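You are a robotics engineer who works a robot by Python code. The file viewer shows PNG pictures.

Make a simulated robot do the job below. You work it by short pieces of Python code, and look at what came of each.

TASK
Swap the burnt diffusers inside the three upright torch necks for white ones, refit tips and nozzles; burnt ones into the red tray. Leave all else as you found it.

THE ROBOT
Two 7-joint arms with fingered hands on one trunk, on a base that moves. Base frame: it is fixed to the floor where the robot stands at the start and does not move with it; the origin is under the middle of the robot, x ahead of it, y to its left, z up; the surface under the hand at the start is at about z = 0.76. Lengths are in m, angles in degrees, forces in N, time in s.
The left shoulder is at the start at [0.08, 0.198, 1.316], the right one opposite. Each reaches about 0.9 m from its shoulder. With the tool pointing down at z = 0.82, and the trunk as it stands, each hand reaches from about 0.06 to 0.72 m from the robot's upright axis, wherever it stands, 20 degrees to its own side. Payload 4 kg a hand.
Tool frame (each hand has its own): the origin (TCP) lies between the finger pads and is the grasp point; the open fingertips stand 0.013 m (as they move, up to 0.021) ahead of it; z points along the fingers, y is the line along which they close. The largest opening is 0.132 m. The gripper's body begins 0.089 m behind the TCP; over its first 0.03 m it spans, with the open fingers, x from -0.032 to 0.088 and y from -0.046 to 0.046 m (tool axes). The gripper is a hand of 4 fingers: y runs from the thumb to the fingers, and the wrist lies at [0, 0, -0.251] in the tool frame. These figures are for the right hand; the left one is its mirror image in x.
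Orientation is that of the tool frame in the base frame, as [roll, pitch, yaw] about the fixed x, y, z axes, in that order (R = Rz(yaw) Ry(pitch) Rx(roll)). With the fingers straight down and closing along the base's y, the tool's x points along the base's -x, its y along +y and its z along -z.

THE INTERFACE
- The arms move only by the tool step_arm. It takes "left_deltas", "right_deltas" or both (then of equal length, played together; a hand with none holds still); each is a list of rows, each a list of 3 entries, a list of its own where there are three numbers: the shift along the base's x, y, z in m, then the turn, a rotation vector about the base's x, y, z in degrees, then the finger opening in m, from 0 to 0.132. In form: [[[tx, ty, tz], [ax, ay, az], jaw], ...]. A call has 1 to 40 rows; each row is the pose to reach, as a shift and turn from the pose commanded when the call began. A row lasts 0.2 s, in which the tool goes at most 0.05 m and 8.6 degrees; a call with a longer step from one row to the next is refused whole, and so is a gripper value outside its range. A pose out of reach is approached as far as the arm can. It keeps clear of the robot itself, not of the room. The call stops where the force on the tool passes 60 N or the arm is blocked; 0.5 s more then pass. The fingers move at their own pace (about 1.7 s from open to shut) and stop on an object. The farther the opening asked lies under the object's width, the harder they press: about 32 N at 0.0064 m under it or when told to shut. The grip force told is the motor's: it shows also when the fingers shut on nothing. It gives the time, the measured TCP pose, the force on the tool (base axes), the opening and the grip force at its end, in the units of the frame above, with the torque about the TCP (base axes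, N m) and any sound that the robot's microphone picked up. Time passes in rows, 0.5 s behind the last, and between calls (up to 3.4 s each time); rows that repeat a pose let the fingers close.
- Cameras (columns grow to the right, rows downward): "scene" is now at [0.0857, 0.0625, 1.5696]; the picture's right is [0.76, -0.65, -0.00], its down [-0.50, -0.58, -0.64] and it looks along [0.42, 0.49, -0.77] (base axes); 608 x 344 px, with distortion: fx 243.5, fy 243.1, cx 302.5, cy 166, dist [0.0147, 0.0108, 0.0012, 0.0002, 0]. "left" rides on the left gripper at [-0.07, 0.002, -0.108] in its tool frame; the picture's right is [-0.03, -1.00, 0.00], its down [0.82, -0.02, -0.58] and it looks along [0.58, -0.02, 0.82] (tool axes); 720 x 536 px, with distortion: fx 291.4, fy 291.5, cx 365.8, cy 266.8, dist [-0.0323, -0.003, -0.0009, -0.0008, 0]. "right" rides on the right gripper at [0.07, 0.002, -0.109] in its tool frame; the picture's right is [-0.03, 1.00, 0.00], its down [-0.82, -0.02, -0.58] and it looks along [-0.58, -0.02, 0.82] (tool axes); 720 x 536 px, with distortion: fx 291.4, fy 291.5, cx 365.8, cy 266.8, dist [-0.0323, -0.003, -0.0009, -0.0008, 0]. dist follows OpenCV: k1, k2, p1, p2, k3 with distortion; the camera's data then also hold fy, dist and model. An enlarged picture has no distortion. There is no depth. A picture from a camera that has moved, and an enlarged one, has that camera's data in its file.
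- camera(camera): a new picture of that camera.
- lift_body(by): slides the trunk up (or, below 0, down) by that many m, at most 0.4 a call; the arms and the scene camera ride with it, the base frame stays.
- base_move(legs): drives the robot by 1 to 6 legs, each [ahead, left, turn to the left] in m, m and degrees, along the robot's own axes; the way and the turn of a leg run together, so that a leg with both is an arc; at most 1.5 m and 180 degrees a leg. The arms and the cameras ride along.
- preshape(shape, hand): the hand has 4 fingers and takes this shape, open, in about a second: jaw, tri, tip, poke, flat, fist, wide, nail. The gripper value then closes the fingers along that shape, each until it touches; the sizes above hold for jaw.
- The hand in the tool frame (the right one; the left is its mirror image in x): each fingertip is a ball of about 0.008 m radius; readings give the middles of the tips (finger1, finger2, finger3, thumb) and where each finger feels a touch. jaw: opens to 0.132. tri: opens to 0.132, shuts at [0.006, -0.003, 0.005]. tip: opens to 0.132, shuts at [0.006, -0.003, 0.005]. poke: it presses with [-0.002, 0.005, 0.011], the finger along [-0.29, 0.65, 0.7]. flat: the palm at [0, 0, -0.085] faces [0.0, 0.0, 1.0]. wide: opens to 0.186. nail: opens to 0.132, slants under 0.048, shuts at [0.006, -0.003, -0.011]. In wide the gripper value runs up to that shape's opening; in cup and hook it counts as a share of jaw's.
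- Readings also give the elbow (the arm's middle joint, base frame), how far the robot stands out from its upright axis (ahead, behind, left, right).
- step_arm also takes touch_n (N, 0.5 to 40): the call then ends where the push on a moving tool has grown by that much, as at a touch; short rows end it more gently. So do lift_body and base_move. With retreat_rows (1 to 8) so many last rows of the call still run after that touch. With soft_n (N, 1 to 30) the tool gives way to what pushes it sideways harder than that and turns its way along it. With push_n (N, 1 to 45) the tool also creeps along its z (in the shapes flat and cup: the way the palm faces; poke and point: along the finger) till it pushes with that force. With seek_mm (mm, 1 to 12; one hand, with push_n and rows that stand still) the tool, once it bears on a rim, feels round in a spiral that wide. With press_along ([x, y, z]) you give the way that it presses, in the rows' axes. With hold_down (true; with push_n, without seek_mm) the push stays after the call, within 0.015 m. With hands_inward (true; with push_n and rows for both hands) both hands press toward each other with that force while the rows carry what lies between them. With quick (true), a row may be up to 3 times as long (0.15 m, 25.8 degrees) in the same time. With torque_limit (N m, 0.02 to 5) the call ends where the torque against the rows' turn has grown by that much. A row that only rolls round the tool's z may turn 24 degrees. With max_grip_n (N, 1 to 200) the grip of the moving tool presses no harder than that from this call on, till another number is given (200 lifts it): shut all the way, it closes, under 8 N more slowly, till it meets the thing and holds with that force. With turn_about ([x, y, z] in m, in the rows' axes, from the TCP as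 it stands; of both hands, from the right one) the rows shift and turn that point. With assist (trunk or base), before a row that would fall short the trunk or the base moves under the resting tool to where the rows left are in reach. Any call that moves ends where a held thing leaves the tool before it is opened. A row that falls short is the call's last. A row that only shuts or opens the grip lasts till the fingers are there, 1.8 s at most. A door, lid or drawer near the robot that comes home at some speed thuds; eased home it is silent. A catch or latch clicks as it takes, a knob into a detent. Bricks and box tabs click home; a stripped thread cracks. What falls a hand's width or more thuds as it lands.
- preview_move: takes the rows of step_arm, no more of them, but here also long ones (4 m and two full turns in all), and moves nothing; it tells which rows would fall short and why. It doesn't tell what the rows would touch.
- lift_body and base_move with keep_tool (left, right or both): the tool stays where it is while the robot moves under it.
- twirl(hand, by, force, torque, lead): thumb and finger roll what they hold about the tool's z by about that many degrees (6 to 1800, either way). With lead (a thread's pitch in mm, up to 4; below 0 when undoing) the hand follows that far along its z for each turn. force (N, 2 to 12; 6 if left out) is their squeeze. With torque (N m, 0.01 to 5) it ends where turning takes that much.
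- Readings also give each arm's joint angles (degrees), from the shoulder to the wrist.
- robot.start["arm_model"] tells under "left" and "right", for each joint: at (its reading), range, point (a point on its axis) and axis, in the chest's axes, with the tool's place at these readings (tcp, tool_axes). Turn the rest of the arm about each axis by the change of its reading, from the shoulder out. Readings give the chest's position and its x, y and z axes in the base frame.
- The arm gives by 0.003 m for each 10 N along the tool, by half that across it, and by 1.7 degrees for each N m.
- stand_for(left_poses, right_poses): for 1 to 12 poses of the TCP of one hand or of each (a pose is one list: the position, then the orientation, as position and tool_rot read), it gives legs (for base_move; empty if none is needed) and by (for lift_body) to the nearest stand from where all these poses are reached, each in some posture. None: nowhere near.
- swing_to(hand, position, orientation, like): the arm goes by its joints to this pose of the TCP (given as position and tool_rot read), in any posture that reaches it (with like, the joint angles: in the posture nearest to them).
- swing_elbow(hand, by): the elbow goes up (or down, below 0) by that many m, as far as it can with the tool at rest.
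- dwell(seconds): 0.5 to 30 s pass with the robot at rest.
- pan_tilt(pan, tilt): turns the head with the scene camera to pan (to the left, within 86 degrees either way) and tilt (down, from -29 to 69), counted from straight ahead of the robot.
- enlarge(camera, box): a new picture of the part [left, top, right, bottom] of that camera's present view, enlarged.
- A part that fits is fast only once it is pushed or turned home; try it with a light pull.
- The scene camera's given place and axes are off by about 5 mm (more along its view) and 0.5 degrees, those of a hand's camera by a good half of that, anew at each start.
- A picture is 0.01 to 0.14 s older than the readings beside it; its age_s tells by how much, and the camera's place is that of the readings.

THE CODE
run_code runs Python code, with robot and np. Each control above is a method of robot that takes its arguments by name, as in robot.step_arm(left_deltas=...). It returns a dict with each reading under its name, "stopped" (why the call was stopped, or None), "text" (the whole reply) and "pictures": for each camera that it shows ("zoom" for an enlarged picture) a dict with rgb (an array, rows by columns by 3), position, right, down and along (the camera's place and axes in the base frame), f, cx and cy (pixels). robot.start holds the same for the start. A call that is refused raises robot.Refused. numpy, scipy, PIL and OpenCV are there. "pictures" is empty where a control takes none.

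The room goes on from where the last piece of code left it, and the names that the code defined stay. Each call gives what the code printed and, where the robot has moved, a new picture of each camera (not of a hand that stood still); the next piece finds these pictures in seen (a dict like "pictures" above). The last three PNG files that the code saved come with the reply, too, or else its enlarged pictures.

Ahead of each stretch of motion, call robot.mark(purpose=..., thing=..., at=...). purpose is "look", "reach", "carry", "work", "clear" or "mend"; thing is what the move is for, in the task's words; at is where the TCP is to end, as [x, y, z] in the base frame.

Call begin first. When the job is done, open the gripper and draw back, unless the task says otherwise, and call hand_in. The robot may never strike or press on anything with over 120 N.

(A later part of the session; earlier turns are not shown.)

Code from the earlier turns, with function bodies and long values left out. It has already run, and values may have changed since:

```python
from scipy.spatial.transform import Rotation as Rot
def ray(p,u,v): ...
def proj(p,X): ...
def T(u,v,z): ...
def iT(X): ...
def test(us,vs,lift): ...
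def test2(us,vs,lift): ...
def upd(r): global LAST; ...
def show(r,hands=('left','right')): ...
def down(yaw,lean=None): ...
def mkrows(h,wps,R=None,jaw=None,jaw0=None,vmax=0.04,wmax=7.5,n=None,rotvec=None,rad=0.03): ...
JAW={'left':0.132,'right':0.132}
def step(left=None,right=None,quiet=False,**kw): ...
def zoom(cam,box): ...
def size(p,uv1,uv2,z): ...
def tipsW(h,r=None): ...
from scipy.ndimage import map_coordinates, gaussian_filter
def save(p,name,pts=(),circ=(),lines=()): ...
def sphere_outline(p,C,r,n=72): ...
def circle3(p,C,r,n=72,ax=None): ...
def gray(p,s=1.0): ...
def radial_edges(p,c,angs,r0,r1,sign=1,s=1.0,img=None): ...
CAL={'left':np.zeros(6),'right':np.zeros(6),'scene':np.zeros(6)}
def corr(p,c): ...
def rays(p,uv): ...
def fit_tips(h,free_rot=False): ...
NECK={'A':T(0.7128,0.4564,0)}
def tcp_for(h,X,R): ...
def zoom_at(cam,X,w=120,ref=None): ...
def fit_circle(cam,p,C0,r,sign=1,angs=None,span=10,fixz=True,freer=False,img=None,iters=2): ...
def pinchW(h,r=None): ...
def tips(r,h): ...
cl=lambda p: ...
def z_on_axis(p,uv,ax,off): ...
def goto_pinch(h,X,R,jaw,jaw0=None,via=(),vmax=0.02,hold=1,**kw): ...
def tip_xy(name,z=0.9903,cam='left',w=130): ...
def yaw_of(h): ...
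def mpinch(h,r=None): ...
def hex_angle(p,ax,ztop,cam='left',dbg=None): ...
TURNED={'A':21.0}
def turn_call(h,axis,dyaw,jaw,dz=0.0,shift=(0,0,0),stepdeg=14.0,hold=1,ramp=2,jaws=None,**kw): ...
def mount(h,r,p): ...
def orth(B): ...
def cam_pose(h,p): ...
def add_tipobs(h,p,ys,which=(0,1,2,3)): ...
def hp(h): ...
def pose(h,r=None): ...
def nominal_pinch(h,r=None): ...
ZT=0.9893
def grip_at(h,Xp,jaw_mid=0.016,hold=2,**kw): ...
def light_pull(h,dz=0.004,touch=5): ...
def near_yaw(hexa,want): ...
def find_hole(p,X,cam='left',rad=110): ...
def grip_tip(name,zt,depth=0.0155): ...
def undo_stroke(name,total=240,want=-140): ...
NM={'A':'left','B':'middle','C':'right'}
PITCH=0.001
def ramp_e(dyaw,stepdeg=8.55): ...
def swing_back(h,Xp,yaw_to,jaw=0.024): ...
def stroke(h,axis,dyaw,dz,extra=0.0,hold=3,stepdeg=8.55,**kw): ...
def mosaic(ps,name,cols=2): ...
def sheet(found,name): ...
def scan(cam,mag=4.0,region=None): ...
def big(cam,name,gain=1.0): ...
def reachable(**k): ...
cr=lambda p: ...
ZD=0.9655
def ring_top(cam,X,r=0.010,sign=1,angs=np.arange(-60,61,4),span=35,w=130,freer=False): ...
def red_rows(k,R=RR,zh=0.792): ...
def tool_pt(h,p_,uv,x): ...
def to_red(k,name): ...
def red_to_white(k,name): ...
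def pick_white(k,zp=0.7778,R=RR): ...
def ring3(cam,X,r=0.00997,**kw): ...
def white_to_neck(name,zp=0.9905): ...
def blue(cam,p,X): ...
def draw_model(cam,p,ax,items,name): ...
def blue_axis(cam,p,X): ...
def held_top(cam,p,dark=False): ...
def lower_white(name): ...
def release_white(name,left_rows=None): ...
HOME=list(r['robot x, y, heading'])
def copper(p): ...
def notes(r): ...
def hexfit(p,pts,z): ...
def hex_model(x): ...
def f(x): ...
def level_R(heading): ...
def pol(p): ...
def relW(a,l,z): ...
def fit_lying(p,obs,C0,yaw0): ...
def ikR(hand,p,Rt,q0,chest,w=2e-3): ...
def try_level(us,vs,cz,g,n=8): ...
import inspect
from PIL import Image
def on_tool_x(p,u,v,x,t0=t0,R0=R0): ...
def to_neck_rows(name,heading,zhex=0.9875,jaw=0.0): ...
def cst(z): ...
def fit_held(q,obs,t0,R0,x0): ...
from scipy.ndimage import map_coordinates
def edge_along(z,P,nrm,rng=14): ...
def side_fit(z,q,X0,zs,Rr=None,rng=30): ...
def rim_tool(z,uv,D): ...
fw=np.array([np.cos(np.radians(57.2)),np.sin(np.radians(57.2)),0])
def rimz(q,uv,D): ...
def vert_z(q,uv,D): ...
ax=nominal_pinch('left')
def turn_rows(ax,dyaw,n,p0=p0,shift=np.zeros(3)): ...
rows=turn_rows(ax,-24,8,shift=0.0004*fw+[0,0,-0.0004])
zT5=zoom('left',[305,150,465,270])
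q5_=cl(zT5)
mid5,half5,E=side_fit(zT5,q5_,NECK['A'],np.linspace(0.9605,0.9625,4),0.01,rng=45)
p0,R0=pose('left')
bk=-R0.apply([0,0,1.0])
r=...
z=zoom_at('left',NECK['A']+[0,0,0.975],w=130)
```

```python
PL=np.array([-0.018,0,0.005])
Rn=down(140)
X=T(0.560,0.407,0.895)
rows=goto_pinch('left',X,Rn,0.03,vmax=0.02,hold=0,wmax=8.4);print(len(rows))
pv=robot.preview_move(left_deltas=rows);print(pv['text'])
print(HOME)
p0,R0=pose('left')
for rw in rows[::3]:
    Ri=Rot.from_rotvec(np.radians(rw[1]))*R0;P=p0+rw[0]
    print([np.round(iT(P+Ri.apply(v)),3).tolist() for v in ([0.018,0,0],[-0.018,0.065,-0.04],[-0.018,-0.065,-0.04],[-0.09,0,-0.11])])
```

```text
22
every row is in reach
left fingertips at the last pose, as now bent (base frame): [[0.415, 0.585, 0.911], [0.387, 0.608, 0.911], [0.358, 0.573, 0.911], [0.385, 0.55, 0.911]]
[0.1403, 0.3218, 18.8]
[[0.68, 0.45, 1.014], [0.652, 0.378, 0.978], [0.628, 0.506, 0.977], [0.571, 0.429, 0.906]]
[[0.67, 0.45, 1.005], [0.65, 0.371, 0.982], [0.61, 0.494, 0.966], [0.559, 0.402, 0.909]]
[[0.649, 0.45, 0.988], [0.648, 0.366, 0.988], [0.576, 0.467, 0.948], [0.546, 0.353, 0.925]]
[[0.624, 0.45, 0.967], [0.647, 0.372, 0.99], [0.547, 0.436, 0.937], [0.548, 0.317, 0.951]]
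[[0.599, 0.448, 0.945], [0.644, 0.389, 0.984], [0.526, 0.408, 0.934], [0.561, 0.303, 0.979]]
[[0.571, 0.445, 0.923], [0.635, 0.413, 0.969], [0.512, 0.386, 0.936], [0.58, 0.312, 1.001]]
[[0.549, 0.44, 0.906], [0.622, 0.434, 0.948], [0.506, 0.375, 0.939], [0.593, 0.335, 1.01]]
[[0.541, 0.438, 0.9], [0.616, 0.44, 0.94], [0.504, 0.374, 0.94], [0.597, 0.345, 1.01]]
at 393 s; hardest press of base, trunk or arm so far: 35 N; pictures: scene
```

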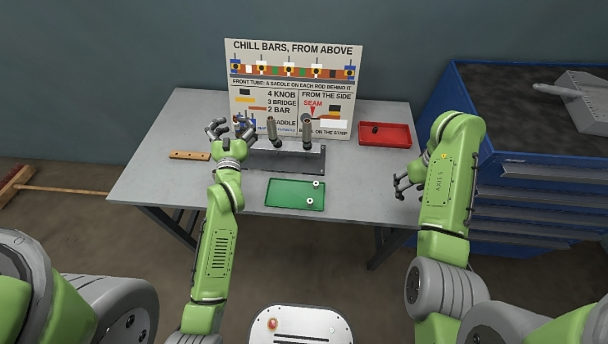

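```python
robot.mark(purpose='reach',thing='tip of the left torch neck',at=tcp_for('left',NECK['A']+[0,0,0.978],Rn).tolist())
r=step(left=rows);print(r['left_joint angles'],r['chest position'])
if r['stopped'] is None:
    r=upd(robot.lift_body(by=1.395-r['chest position'][2]));show(r);print(iT(nominal_pinch('left')),iT(nominal_pinch('right')))
    if r['stopped'] is None and nominal_pinch('left')[2]>1.025:
        x,y,h=r['robot x, y, heading'];c,s_=np.cos(np.radians(h)),np.sin(np.radians(h));dx,dy=HOME[0]-x,HOME[1]-y
        r=upd(robot.base_move(legs=[[dx*c+dy*s_,-dx*s_+dy*c,HOME[2]-h]]));show(r);print(r['robot x, y, heading'],r['chest position'],iT(nominal_pinch('left')),iT(nominal_pinch('right')),r['left_joint angles'])
```

```text
t 397.5 stopped None
  left [0.3855 0.5788 0.8993] [-180.0, -0.1, 139.7] F [0.1, -0.3, 0.8] M [0.0, -0.02, -0.01] open 0.03 grip 0.0
[2.3, -20.8, 78.8, 60.4, 104.7, 165.1, 133.0] [0.0155, 0.2242, 1.2546]
t 399.6 stopped None
  left [0.3868 0.5774 1.0406] [-180.0, -0.1, 139.6] F [0.4, 0.1, 0.3] M [-0.03, 0.01, 0.0] open 0.03 grip 0.0
  right [0.5535 0.1066 1.0236] [180.0, 0.2, -160.3] F [0.9, 0.5, 0.2] M [0.02, 0.0, 0.01] open 0.0402 grip 0.0
[0.5601 0.4058 1.0344] [ 0.5417 -0.0804  1.0166]
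t 401.8 stopped None
  left [0.5168 0.6696 1.0377] [-179.9, -0.1, 139.4] F [0.0, 0.6, -1.2] M [0.01, 0.03, -0.04] open 0.03 grip 0.0
  right [0.6804 0.1982 1.0232] [180.0, 0.1, -160.7] F [0.1, -0.1, -0.6] M [0.02, 0.0, -0.04] open 0.0402 grip 0.1
[0.137, 0.3158, 18.6] [0.1427, 0.3209, 1.3911] [0.7143 0.4501 1.0336] [ 0.6908 -0.0352  1.018 ] [2.2, -21.9, 81.7, 57.9, 107.3, 162.2, 135.7]
at 402 s; hardest press of base, trunk or arm so far: 35 N; pictures: scene, right, left
```

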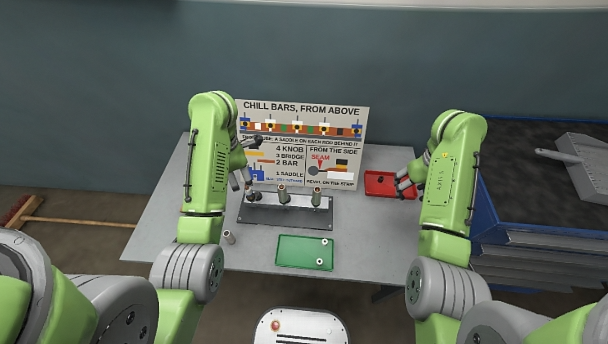

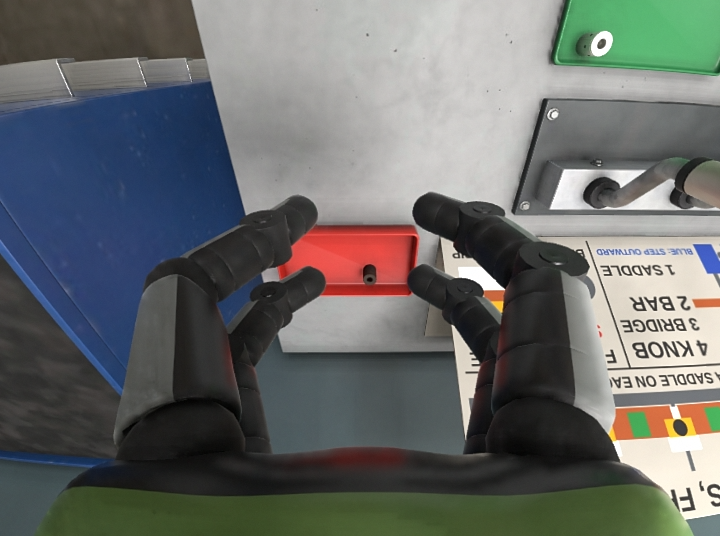

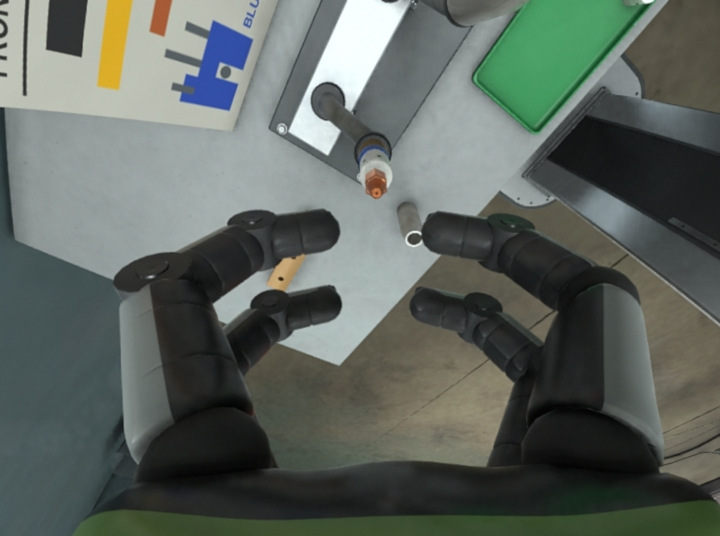

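```python
X1,p,uv=tip_xy('A',z=0.9935);print(iT(X1));save(p,'z1.png',[uv])
r=upd(robot.preshape(shape='tip',hand='left'));JAW['left']=r['left_opening']
Rn=down(143)
Xp=np.r_[(X1[:2]+NECK['A'][:2])/2,0.978]
rows=goto_pinch('left',Xp+[0,0,0.03],Rn,0.026,jaw0=0.026,vmax=0.008,hold=0,n=5)
d=np.array(rows[-1][0]);rv=rows[-1][1]
rows+=[[(d+[0,0,-z]).tolist(),rv,0.026] for z in (0.006,0.014,0.022,0.028,0.03,0.03,0.03)]
r=step(left=rows);tips(r,'left')
X2,p,uv=tip_xy('A',z=0.9935);print(iT(X2),iT(nominal_pinch('left')));save(p,'z2.png',[uv])
```

```text
[0.71   0.4554 0.9935]
t 405.2 stopped None
  left [0.5125 0.6723 0.9822] [179.9, -0.3, 142.9] F [0.3, 0.0, -0.4] M [0.01, 0.0, 0.02] open 0.0259 grip 0.2
  tips [[-0.0172, 0.0201, 0.005], [0.018, 0.0202, 0.0049], [0.0186, -0.0194, 0.0052], [-0.0179, -0.0203, 0.0055]] touch None meanF [0.0, -0.29, 0.11] pinch [0.7132 0.4542 0.9769]
[0.7109 0.456  0.9935] [0.7113 0.455  0.9768]
at 405 s; hardest press of base, trunk or arm so far: 35 N; pictures: scene, left, z1.png, z2.png
```

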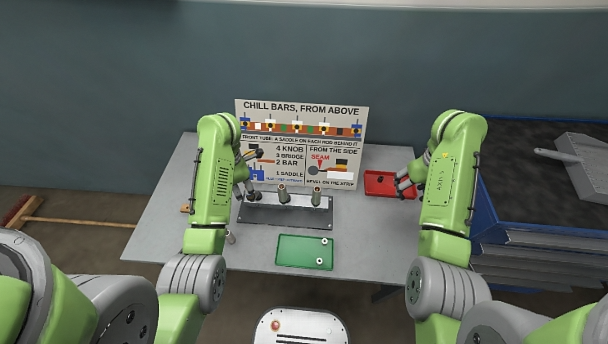

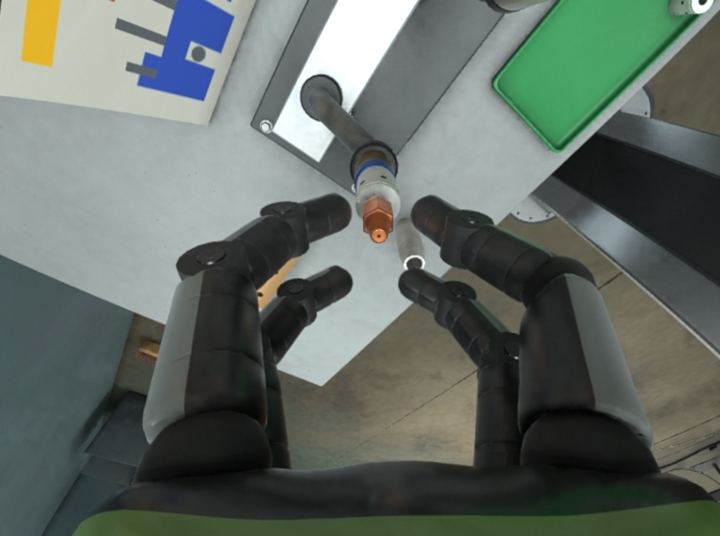

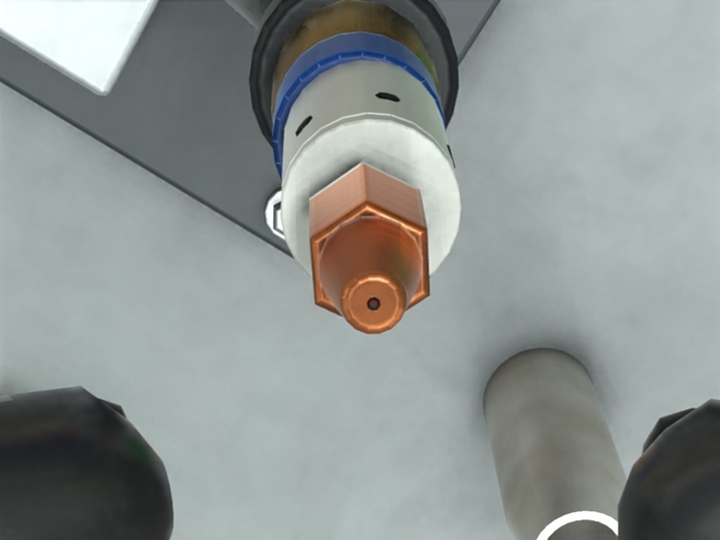

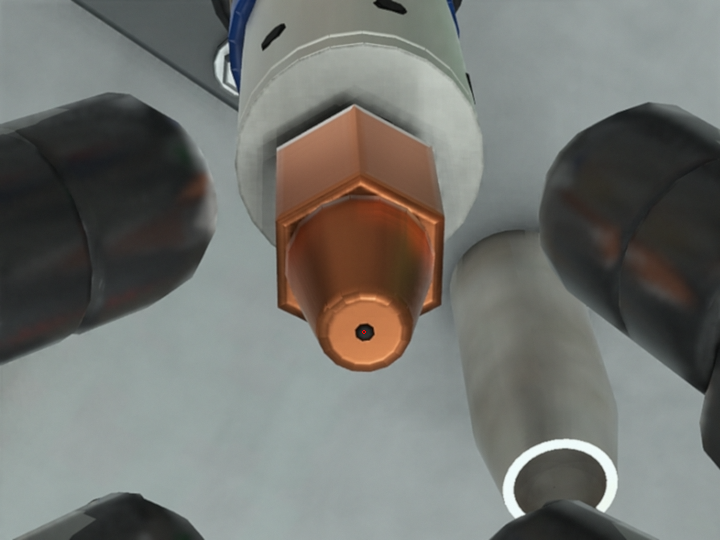

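```python
q=cl(p);t0,R0=pose('left')
print('pinch px',proj(q,nominal_pinch('left')),'axis px',proj(q,np.r_[X2[:2],nominal_pinch('left')[2]]))
def circ3(C,r,q,n=60):
    d=C-q['position'];d/=np.linalg.norm(d);a=np.cross(d,[1,0,0.]);a/=np.linalg.norm(a);b=np.cross(d,a)
    return proj(q,[C+r*(np.cos(t)*a+np.sin(t)*b) for t in np.linspace(0,2*np.pi,n)])
L=[circ3(t0+R0.apply(v),0.008,q) for v in ([-0.018,0.0205,0.005],[-0.018,-0.0205,0.005])]
L+=[proj(q,[np.r_[X2[:2]+rr*np.array([np.cos(t),np.sin(t)]),zz] for t in np.linspace(0,2*np.pi,50)]) for rr,zz in ((0.01,ZD),(0.006,0.9935-0.0098))]
save(p,'z2.png',[uv],lines=L)
print(CAL['left'])
```

```text
pinch px [[359.5519 209.2204]] axis px [[356.3374 222.5456]]
[-0.0044 -0.0006  0.0015  0.      0.      0.    ]
at 405 s; hardest press of base, trunk or arm so far: 35 N; pictures: z2.png
```

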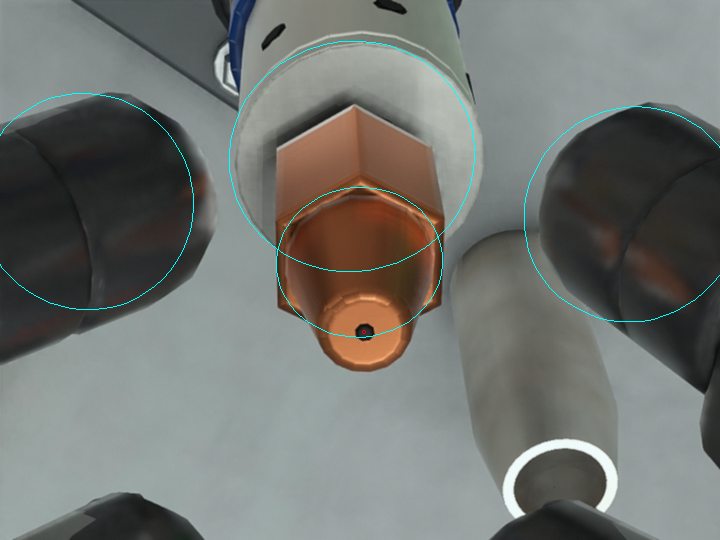

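```python
PL=np.array([-0.0183,-0.0013,0.005])
robot.mark(purpose='work',thing='tip of the left torch neck',at=tcp_for('left',NECK['A']+[0,0,0.977],down(-150)).tolist())
r=grip_at('left',np.r_[X2[:2],0.9778],jaw_mid=0.016,hold=3,max_grip_n=9)
X3,p,uv=tip_xy('A',z=0.9935);print(iT(X3),iT(nominal_pinch('left')));save(p,'z2.png',[uv])
```

```text
shift [0.4536 1.9939 1.0045]
t 407.2 stopped None
  left [0.5112 0.6738 0.985 ] [179.9, -0.3, 142.9] F [-0.6, -0.8, 1.0] M [0.0, 0.02, 0.02] open 0.0061 grip 0.7
  tips [[-0.0177, 0.0138, 0.0042], [0.0182, 0.0063, 0.0062], [0.0179, -0.0068, 0.0063], [-0.0186, -0.0137, 0.0051]] touch [[-0.0194, 0.0075, 0.0051], None, None, [-0.0184, -0.0064, 0.0054]] meanF [-0.4, -0.27, -0.25] pinch [0.7129 0.4556 0.9803]
[0.7109 0.4569 0.9935] [0.7105 0.4557 0.9795]
at 407 s; hardest press of base, trunk or arm so far: 35 N; pictures: scene, left, z2.png
```

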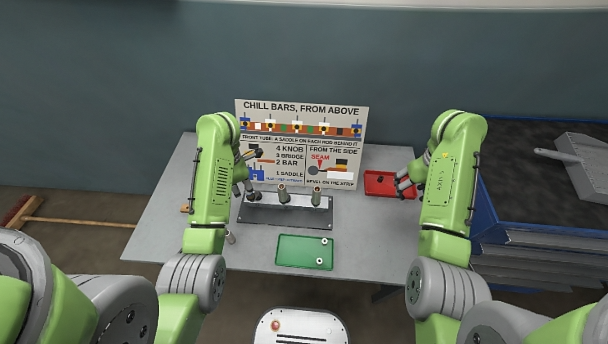

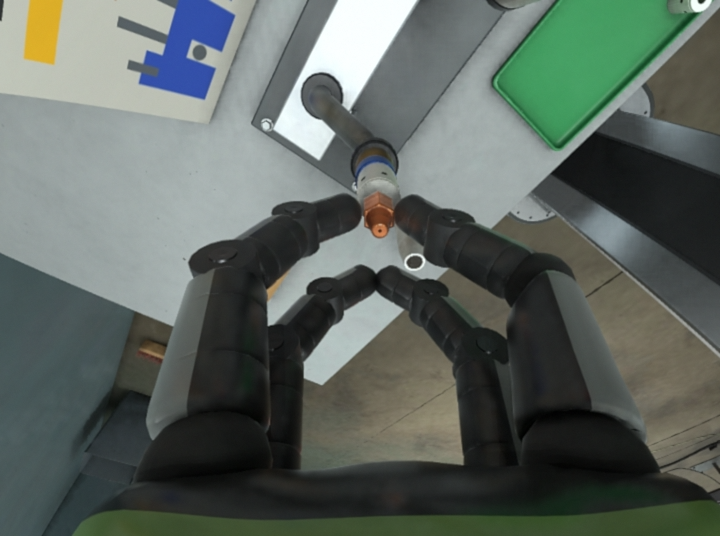

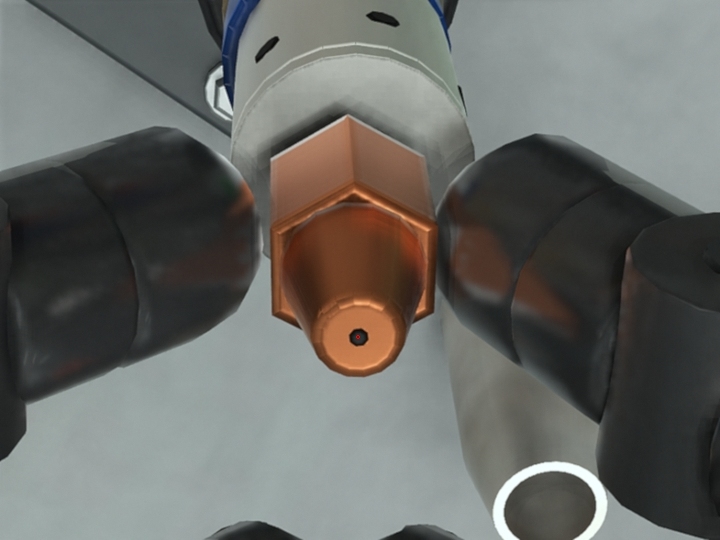

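```python
axA=(X2+X3)/2
r=stroke('left',axA,-290,-0.0013,hold=2,torque_limit=0.25)
X3,p,uv=tip_xy('A',z=0.9927);print(iT(X3),iT(nominal_pinch('left')));save(p,'z2.png',[uv])
```

```text
t 415.1 stopped None
  left [0.5099 0.6529 0.9821] [179.8, 0.1, -147.0] F [1.7, -2.9, 1.7] M [0.0, -0.02, -0.04] open 0.0062 grip 8.7
  tips [[-0.0178, 0.0122, 0.0047], [0.0182, 0.0052, 0.0051], [0.0177, -0.006, 0.0053], [-0.0194, -0.012, 0.0044]] touch [[-0.0175, 0.0074, 0.0051], None, None, [-0.0192, -0.0067, 0.0046]] meanF [0.97, -2.88, 1.46] pinch [0.7127 0.4559 0.9776]
  Mpinch [0.0013 0.0083 0.0149] [0.2, -33.9, 96.4, 39.8, 134.1, 128.1, -121.9]
[0.7109 0.4553 0.9927] [0.7117 0.4547 0.9778]
at 415 s; hardest press of base, trunk or arm so far: 35 N; pictures: scene, left, z2.png
```

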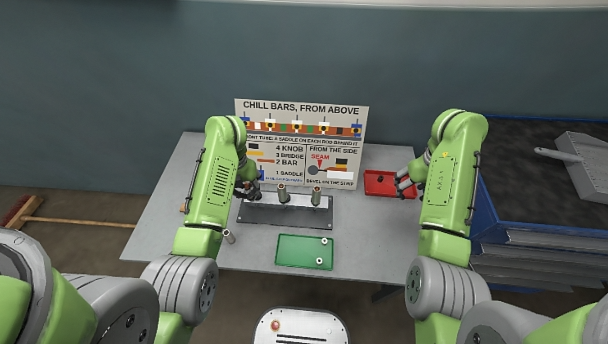

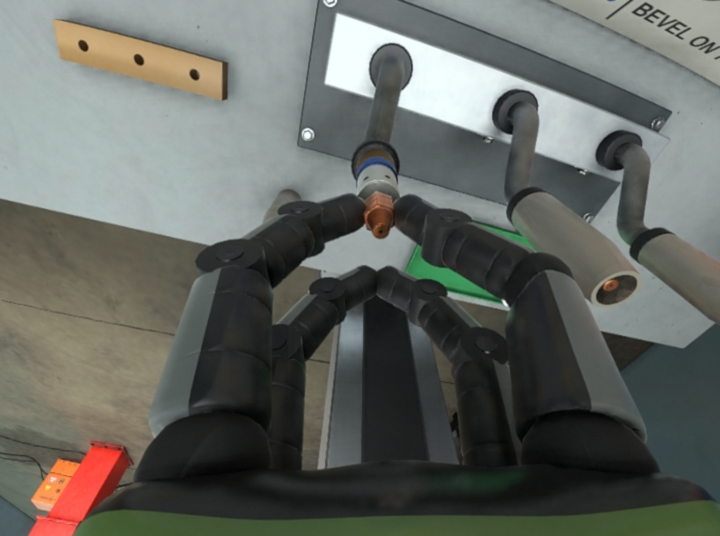

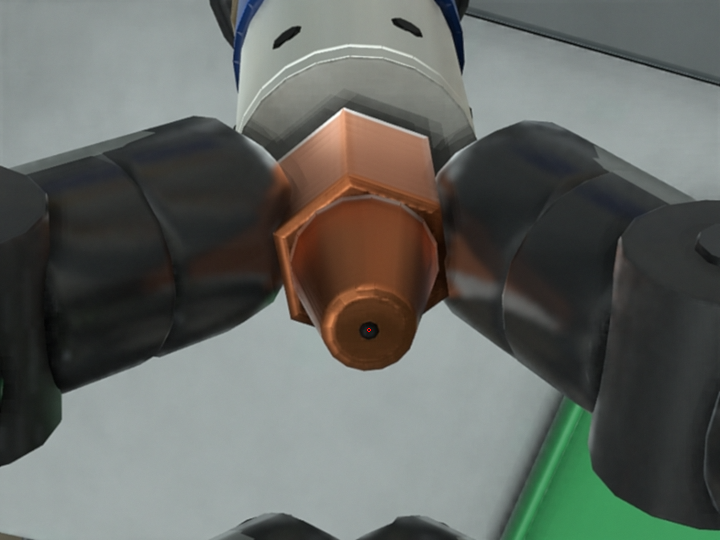

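```python
TURNED['A']=1440-314
def grip_tip(name,zt,depth=0.0155,force=9,hold=2):
    X2,p,uv=tip_xy(name,z=zt)
    r=grip_at('left',np.r_[X2[:2],zt-depth],hold=hold,max_grip_n=force)
    X1,p,uv=tip_xy(name,z=zt);print('  tip',iT(X1),'pinch',iT(nominal_pinch('left')))
    return (X1+X2)/2
def gap_top(name,zt):
    """height of the tip's top over the diffuser's top, from one picture"""
    X1,p,uv=tip_xy(name,z=zt);q=cl(p);o=q['position'];A=NECK[name]
    return X1,p,uv
def in_stroke(name,total=292,y0=143,force=9,tl=0.25,depth=0.0155):
    zt=ZT+PITCH*max(TURNED[name],0)/360
    robot.mark(purpose='work',thing='tip of the '+NM[name]+' torch neck',at=tcp_for('left',NECK[name]+[0,0,zt-depth],down(y0-total)).tolist())
    swing_back('left',NECK[name]+[0,0,zt-depth],y0)
    ax=grip_tip(name,zt,depth,force);ya=yaw_of('left')
    X0,p0_,uv0=tip_xy(name,z=zt);h0=hex_angle(p0_,X0,zt)
    r=stroke('left',ax,-total,-PITCH*total/360,hold=2,torque_limit=tl)
    done=ya-yaw_of('left');TURNED[name]-=done
    zt=ZT+PITCH*max(TURNED[name],0)/360
    X1,p,uv=tip_xy(name,z=zt);h1=hex_angle(p,X1,zt)
    print('turned',done,'left',TURNED[name],'slip (mod 60)',((h1-h0+done)+30)%60-30)
    S=Image.new('RGB',(1440,540));S.paste(Image.fromarray(p0_['rgb']),(0,0));S.paste(Image.fromarray(p['rgb']),(720,0));S.save('z2.png')
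    return r
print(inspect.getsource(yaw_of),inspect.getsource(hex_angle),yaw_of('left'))
r=in_stroke('A')
```

```text
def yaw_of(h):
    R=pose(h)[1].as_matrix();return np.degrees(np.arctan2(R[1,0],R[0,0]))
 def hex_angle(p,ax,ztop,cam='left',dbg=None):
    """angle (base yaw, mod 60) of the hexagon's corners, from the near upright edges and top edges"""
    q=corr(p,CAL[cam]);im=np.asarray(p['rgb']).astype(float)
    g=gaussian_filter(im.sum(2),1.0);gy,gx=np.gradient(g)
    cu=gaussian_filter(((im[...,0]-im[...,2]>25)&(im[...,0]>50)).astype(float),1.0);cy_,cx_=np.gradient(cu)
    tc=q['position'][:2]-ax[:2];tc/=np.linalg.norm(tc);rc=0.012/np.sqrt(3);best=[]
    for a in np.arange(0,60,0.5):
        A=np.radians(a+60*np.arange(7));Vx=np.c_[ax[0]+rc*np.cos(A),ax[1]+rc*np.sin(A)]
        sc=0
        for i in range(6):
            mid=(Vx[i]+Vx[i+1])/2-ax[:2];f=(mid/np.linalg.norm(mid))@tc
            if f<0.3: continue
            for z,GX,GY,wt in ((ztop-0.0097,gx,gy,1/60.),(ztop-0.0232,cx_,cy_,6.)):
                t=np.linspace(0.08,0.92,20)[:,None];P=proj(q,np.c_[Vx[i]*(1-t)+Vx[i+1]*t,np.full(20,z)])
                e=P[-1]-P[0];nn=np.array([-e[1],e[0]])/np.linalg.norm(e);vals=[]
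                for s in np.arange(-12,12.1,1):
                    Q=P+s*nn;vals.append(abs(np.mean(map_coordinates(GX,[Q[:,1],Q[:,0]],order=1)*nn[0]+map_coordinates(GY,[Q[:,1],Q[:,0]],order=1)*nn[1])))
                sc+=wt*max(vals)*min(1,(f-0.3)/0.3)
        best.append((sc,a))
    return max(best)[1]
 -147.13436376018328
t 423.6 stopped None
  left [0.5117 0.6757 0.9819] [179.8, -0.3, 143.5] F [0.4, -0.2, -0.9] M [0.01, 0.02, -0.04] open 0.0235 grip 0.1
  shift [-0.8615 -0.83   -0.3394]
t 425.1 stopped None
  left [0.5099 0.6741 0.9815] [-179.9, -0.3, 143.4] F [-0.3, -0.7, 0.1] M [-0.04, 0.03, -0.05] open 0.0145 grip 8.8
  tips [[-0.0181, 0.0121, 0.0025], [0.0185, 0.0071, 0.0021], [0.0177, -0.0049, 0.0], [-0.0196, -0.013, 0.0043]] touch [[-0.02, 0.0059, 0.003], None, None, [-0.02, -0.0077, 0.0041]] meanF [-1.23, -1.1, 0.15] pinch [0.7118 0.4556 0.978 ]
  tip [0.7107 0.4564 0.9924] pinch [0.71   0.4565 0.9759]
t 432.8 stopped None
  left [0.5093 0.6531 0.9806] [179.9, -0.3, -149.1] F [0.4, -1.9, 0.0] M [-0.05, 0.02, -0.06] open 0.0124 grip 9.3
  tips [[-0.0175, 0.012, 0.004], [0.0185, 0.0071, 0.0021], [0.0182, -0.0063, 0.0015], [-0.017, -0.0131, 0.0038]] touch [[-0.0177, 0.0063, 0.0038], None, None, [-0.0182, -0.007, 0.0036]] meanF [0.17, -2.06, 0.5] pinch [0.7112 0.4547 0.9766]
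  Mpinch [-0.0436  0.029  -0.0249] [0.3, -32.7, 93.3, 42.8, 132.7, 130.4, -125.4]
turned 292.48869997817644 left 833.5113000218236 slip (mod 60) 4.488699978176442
at 433 s; hardest press of base, trunk or arm so far: 35 N; pictures: scene, left, z2.png
```

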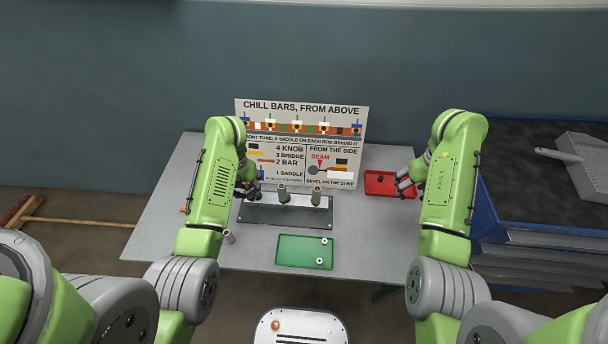

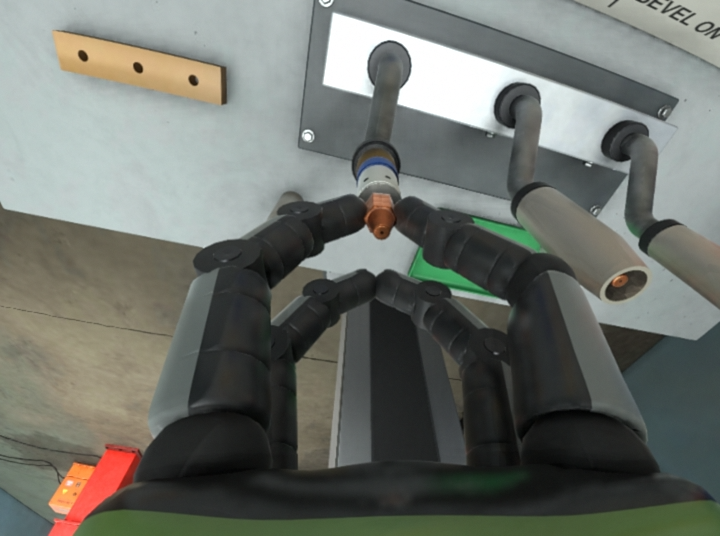

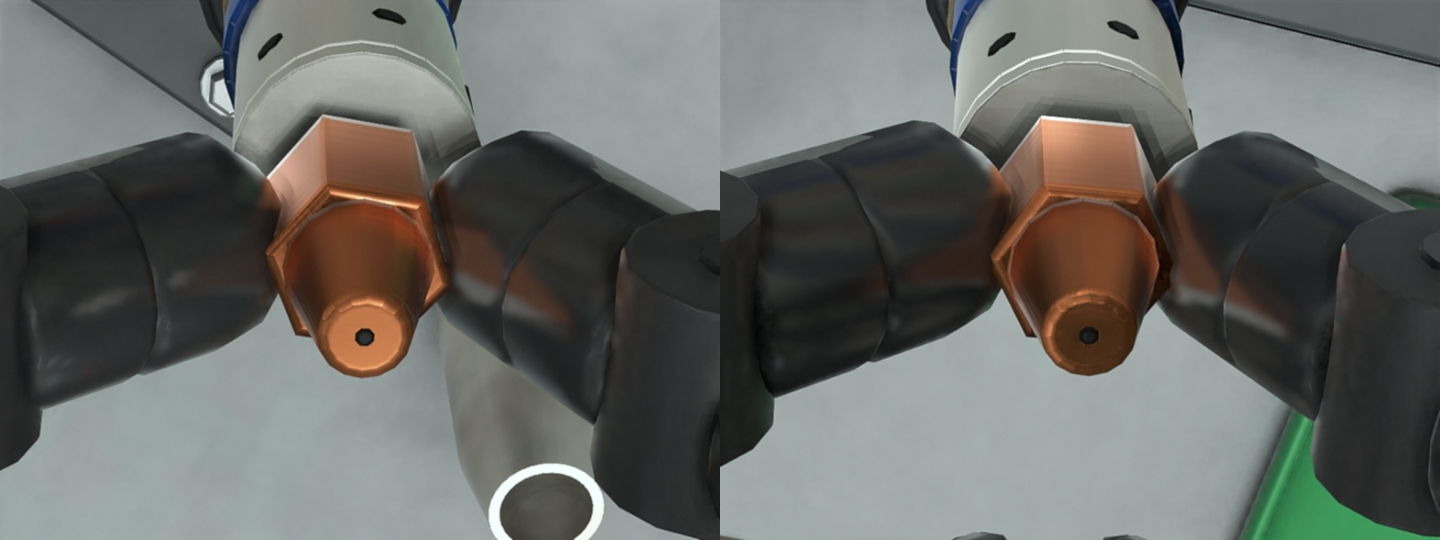

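```python
p=zoom_at('left',NECK['A']+[0,0,0.968],w=150);save(p,'z1.png')
```

```text
at 433 s; hardest press of base, trunk or arm so far: 35 N; pictures: z1.png
```

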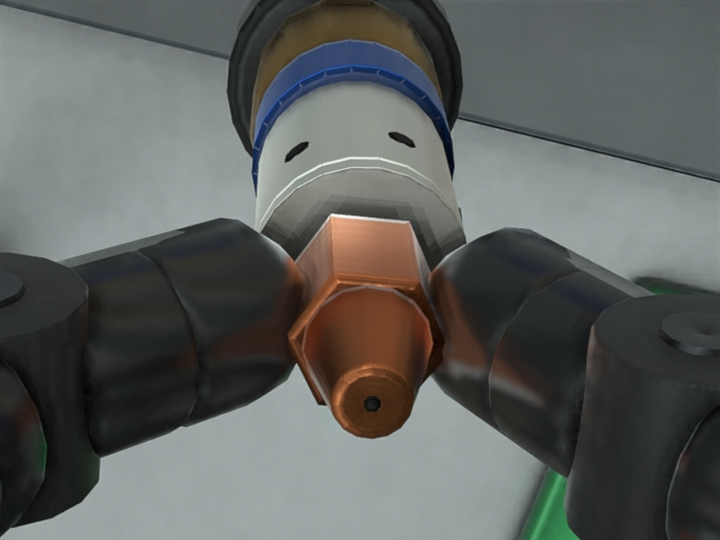

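```python
def tip_height(name,zt,cam='left',dbg=False):
    p=zoom_at(cam,NECK[name]+[0,0,0.968],w=150);q=cl(p);o=q['position']
    uv=find_hole(p,NECK[name]+[0,0,zt],cam);_,d=ray(q,*uv);hd=d[:2]/np.linalg.norm(d[:2])
    D0=(NECK[name]-o)[:2]@hd
    im=gaussian_filter(np.asarray(p['rgb']).astype(float),(1,1,0));bl=im[...,2]-im[...,0]
    # lower edge of the blue ring against the brass, along the line toward the axis
    Ds=np.arange(-0.003,0.003,0.00002)+D0
    E=[]
    for a in np.radians(np.arange(-20,21,5)):
        nr=-(np.cos(a)*hd+np.sin(a)*np.array([-hd[1],hd[0]]))
        P=proj(q,np.c_[o[:2]+Ds[:,None]*hd+0.0109*nr,np.full(len(Ds),0.9315)])
        v=map_coordinates(bl,[P[:,1],P[:,0]],order=1);g=gaussian_filter(np.gradient(v),3);E.append(Ds[np.argmax(g)])
    D=np.median(E);z=o[2]+d[2]*D/np.linalg.norm(d[:2])
    if dbg: print(np.round(E,4),D0,o[2])
    return z
print(tip_height('A',0.992,dbg=True))
```

```text
[0.0524 0.0525 0.0525 0.0524 0.0525 0.0525 0.0525 0.0526 0.0526] 0.05251027246184603 1.0876356527107762
0.9931127751840649
at 433 s; hardest press of base, trunk or arm so far: 35 N; pictures: 1011_zoom.png
```

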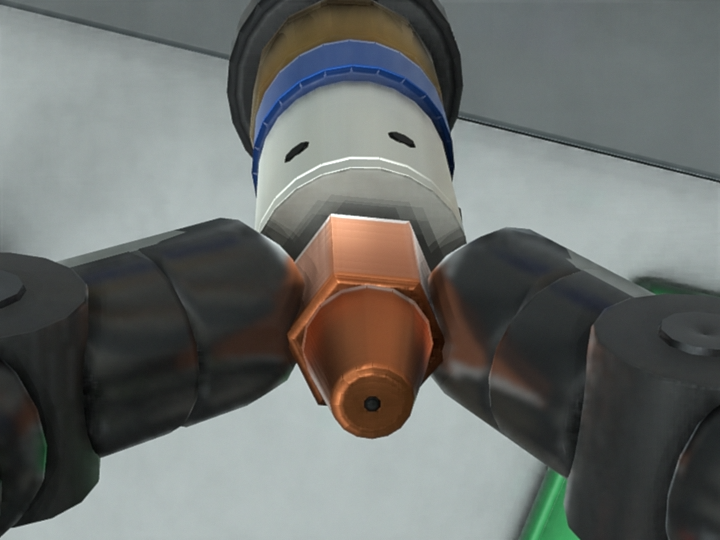

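```python
r=step(left=[[[0,0,0.002*t],[0,0,0],0.0] for t in (0.33,0.66,1,1,1,1)],touch_n=5);tips(r,'left')
print(iT(nominal_pinch('left')),tip_height('A',0.993,dbg=True))
```

```text
t 434.2 stopped None
  left [0.5093 0.6531 0.981 ] [180.0, -0.4, -149.0] F [0.3, -1.6, -0.3] M [-0.03, 0.01, -0.01] open 0.0123 grip 8.5
  tips [[-0.0175, 0.012, 0.004], [0.0185, 0.0071, 0.0021], [0.0182, -0.0063, 0.0015], [-0.017, -0.0131, 0.0038]] touch [[-0.0178, 0.0064, 0.0041], None, None, [-0.0177, -0.0071, 0.0037]] meanF [0.24, -1.68, -0.03] pinch [0.7111 0.4547 0.977 ]
[0.0524 0.0525 0.0525 0.0525 0.0526 0.0526 0.0526 0.0526 0.0527] 0.0526416108934346 1.0880379770785285
[0.7114 0.4551 0.9769] 0.9930992017128464
at 434 s; hardest press of base, trunk or arm so far: 35 N; pictures: scene, 1015_zoom.png
```

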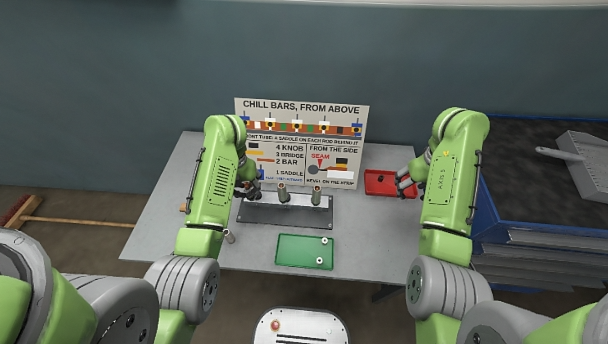

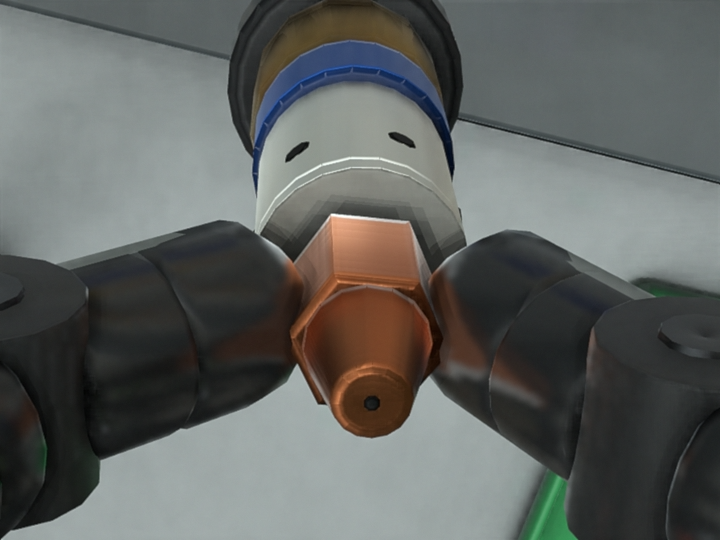

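```python
def in_stroke(name,total=292,y0=143,force=9,tl=0.25,depth=0.0155,push=0.0008):
    zt=ZT+PITCH*max(TURNED[name],0)/360
    robot.mark(purpose='work',thing='tip of the '+NM[name]+' torch neck',at=tcp_for('left',NECK[name]+[0,0,zt-depth],down(y0-total)).tolist())
    swing_back('left',NECK[name]+[0,0,zt-depth+0.0005],y0)
    zt=tip_height(name,zt)-DZH
    ax=grip_tip(name,zt,depth,force);ya=yaw_of('left')
    X0,p0_,uv0=tip_xy(name,z=zt);h0=hex_angle(p0_,X0,zt);H0=tip_height(name,zt)
    r=stroke('left',ax,-total,-PITCH*total/360-push,hold=2,torque_limit=tl)
    done=ya-yaw_of('left');TURNED[name]-=done
    zt=zt-PITCH*done/360
    X1,p,uv=tip_xy(name,z=zt);h1=hex_angle(p,X1,zt)
    print('turned',round(done),'left',round(TURNED[name]),'slip (mod 60)',round(((h1-h0+done)+30)%60-30,1),'height',round(H0,4),round(tip_height(name,zt),4))
    S=Image.new('RGB',(1440,540));S.paste(Image.fromarray(p0_['rgb']),(0,0));S.paste(Image.fromarray(p['rgb']),(720,0));S.save('z2.png')
    return r
DZH=0.0008
PL=np.array([-0.0183,-0.0009,0.005])
r=in_stroke('A')
```

```text
t 443.0 stopped None
  left [0.511  0.6757 0.9807] [179.9, -0.1, 143.2] F [-0.3, -0.2, 0.2] M [0.0, -0.01, 0.04] open 0.0249 grip 0.0
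  shift [-0.0364 -1.1319  0.1543]
t 444.9 stopped None
  left [0.5111 0.6734 0.9825] [179.9, -0.1, 143.1] F [0.8, 0.2, 0.4] M [0.03, -0.03, 0.0] open 0.0126 grip 8.8
  tips [[-0.0176, 0.0117, 0.0035], [0.018, 0.0063, 0.0017], [0.0178, -0.0057, 0.0023], [-0.0192, -0.013, 0.0043]] touch [[-0.0187, 0.006, 0.0039], None, None, [-0.0181, -0.0086, 0.0045]] meanF [0.23, -0.2, -0.02] pinch [0.7123 0.4547 0.9786]
  tip [0.7116 0.4568 0.9921] pinch [0.7118 0.4565 0.9768]
t 452.6 stopped None
  left [0.5109 0.6534 0.9815] [180.0, -0.1, -149.1] F [1.8, 1.6, 1.5] M [0.0, -0.06, 0.04] open 0.0126 grip 8.5
  tips [[-0.0176, 0.0117, 0.0035], [0.018, 0.0063, 0.0017], [0.0178, -0.0057, 0.0023], [-0.0178, -0.0128, 0.0037]] touch [[-0.0176, 0.0058, 0.004], None, None, [-0.0179, -0.0073, 0.0042]] meanF [2.0, 2.24, 0.97] pinch [0.7132 0.4546 0.9779]
  Mpinch [-0.0196 -0.0343  0.021 ] [0.2, -33.3, 93.7, 43.0, 132.9, 130.0, -125.0]
turned 292 left 541 slip (mod 60) 5.8 height 0.9927 0.9911
at 453 s; hardest press of base, trunk or arm so far: 35 N; pictures: scene, z2.png
```

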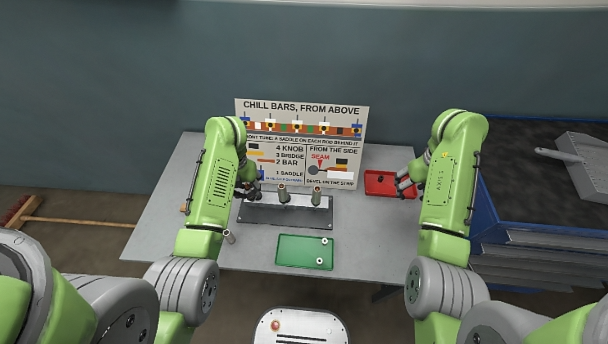

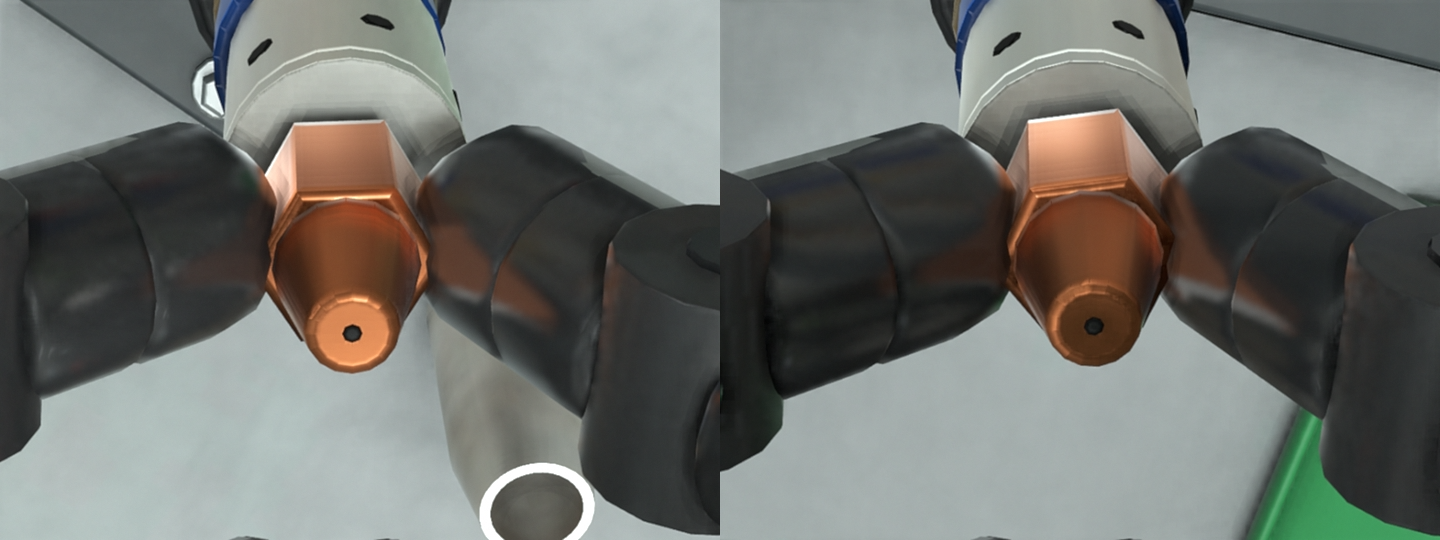

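```python
r=in_stroke('A',force=16,tl=0.16,push=0.0003,depth=0.015)
```

```text
t 461.4 stopped None
  left [0.5106 0.6746 0.982 ] [179.9, -0.4, 143.3] F [0.0, 0.1, -0.8] M [-0.01, -0.01, 0.04] open 0.0229 grip 0.0
  shift [-0.023  -0.127  -1.1958]
t 462.7 stopped None
  left [0.5113 0.6737 0.9818] [179.9, -0.4, 143.2] F [-0.3, -1.0, 0.4] M [0.02, 0.0, 0.0] open 0.0142 grip 15.5
  tips [[-0.0179, 0.0114, 0.0033], [0.0177, 0.0055, 0.0009], [0.0171, -0.0058, 0.0013], [-0.0193, -0.0119, 0.0037]] touch [[-0.0181, 0.0068, 0.0029], None, None, [-0.0181, -0.0062, 0.0036]] meanF [0.54, 0.38, 0.19] pinch [0.713  0.455  0.9782]
  tip [0.7119 0.456  0.991 ] pinch [0.7119 0.4552 0.9761]
t 470.4 stopped None
  left [0.5104 0.6536 0.981 ] [-179.7, 0.0, -148.8] F [0.9, -2.0, 1.7] M [-0.01, -0.03, -0.03] open 0.0134 grip 16.0
  tips [[-0.0177, 0.0111, 0.003], [0.0177, 0.0055, 0.0009], [0.0171, -0.0058, 0.0013], [-0.0183, -0.0131, 0.0041]] touch [[-0.0181, 0.0059, 0.004], None, None, [-0.0182, -0.0073, 0.0036]] meanF [1.01, -2.26, 1.43] pinch [0.7132 0.4546 0.9775]
  Mpinch [-0.0111 -0.0019  0.0152] [0.6, -31.0, 87.9, 48.9, 130.6, 134.0, -127.7]
turned 292 left 249 slip (mod 60) 4.5 height 0.992 0.9907
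at 470 s; hardest press of base, trunk or arm so far: 35 N; pictures: scene, z2.png
```

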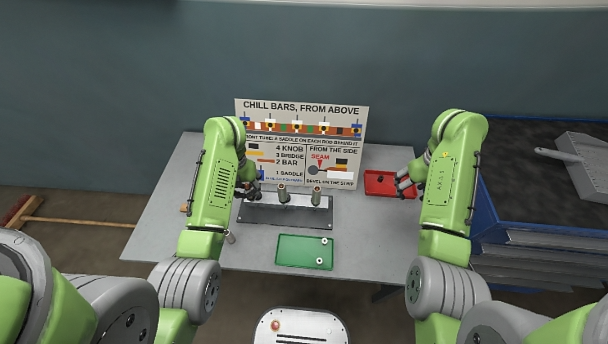

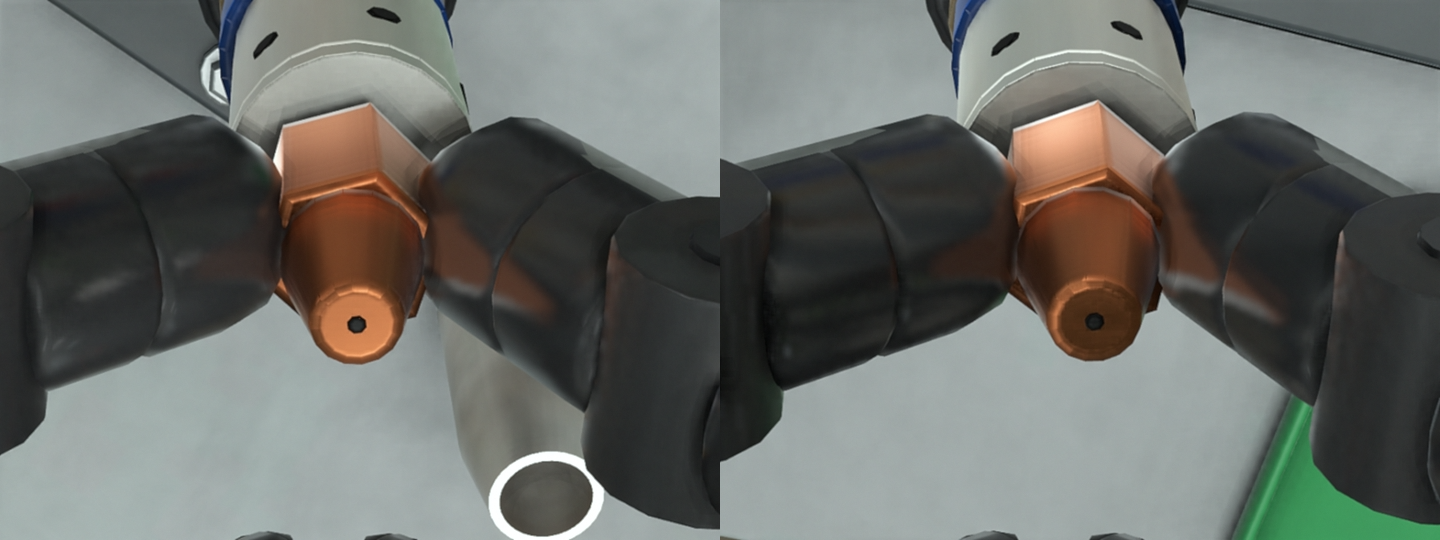

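```python
r=in_stroke('A',force=24,tl=0.15,push=0.0002,depth=0.0148)
print(r['text'][-400:])
```

```text
t 479.0 stopped None
  left [0.5107 0.676  0.9801] [-179.9, 0.0, 143.4] F [-0.6, -0.9, -0.5] M [0.0, 0.01, 0.02] open 0.0241 grip 0.0
  shift [ 0.6929 -1.4919 -0.2749]
t 480.5 stopped None
  left [0.5102 0.6747 0.9789] [-179.9, 0.0, 143.3] F [-0.4, -0.5, 0.1] M [-0.01, -0.01, -0.04] open 0.0148 grip 24.4
  tips [[-0.0175, 0.0119, 0.003], [0.0183, 0.0055, 0.0014], [0.0177, -0.0058, 0.0012], [-0.0181, -0.0121, 0.0025]] touch [[-0.018, 0.0073, 0.0029], None, None, [-0.0188, -0.0073, 0.0033]] meanF [-0.17, 0.09, 0.27] pinch [0.712  0.4571 0.9762]
  tip [0.7098 0.4572 0.9898] pinch [0.7097 0.4565 0.9758]
t 489.8 stopped None
  left [0.5104 0.6529 0.9805] [179.6, -0.3, -148.6] F [-0.7, 0.3, 0.9] M [0.01, -0.05, 0.13] open 0.0141 grip 24.5
  tips [[-0.0175, 0.0119, 0.003], [0.0183, 0.0055, 0.0014], [0.0177, -0.0058, 0.0012], [-0.0191, -0.0114, 0.0032]] touch [[-0.0176, 0.0063, 0.0035], None, None, [-0.0178, -0.0068, 0.0033]] meanF [-0.35, -0.16, 1.66] pinch [0.713  0.4554 0.9773]
  Mpinch [-0.0038 -0.0251  0.1295] [0.0, -30.3, 87.2, 48.6, 130.0, 134.0, -127.0]
turned 292 left -43 slip (mod 60) 17.2 height 0.9909 0.9899
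ow a turn about the tool's z of: [50.0, -320.0]
trunk travel left (down, up): [-0.804, 0.036]
robot x, y, heading: [0.1368, 0.3157, 18.6]
stands out: [0.555, 0.275, 0.275, 0.354]
chest position: [0.1399, 0.3183, 1.3911]
chest axes: [[0.947, 0.3212, -0.0016], [-0.3212, 0.947, 0.0002], [0.0016, 0.0003, 1.0]]
head pan, tilt: [4.9, 54.9]
hardest press of base, trunk or arm so far: 35 N
stops so far: 2
at 490 s; hardest press of base, trunk or arm so far: 35 N; pictures: scene, z2.png
```

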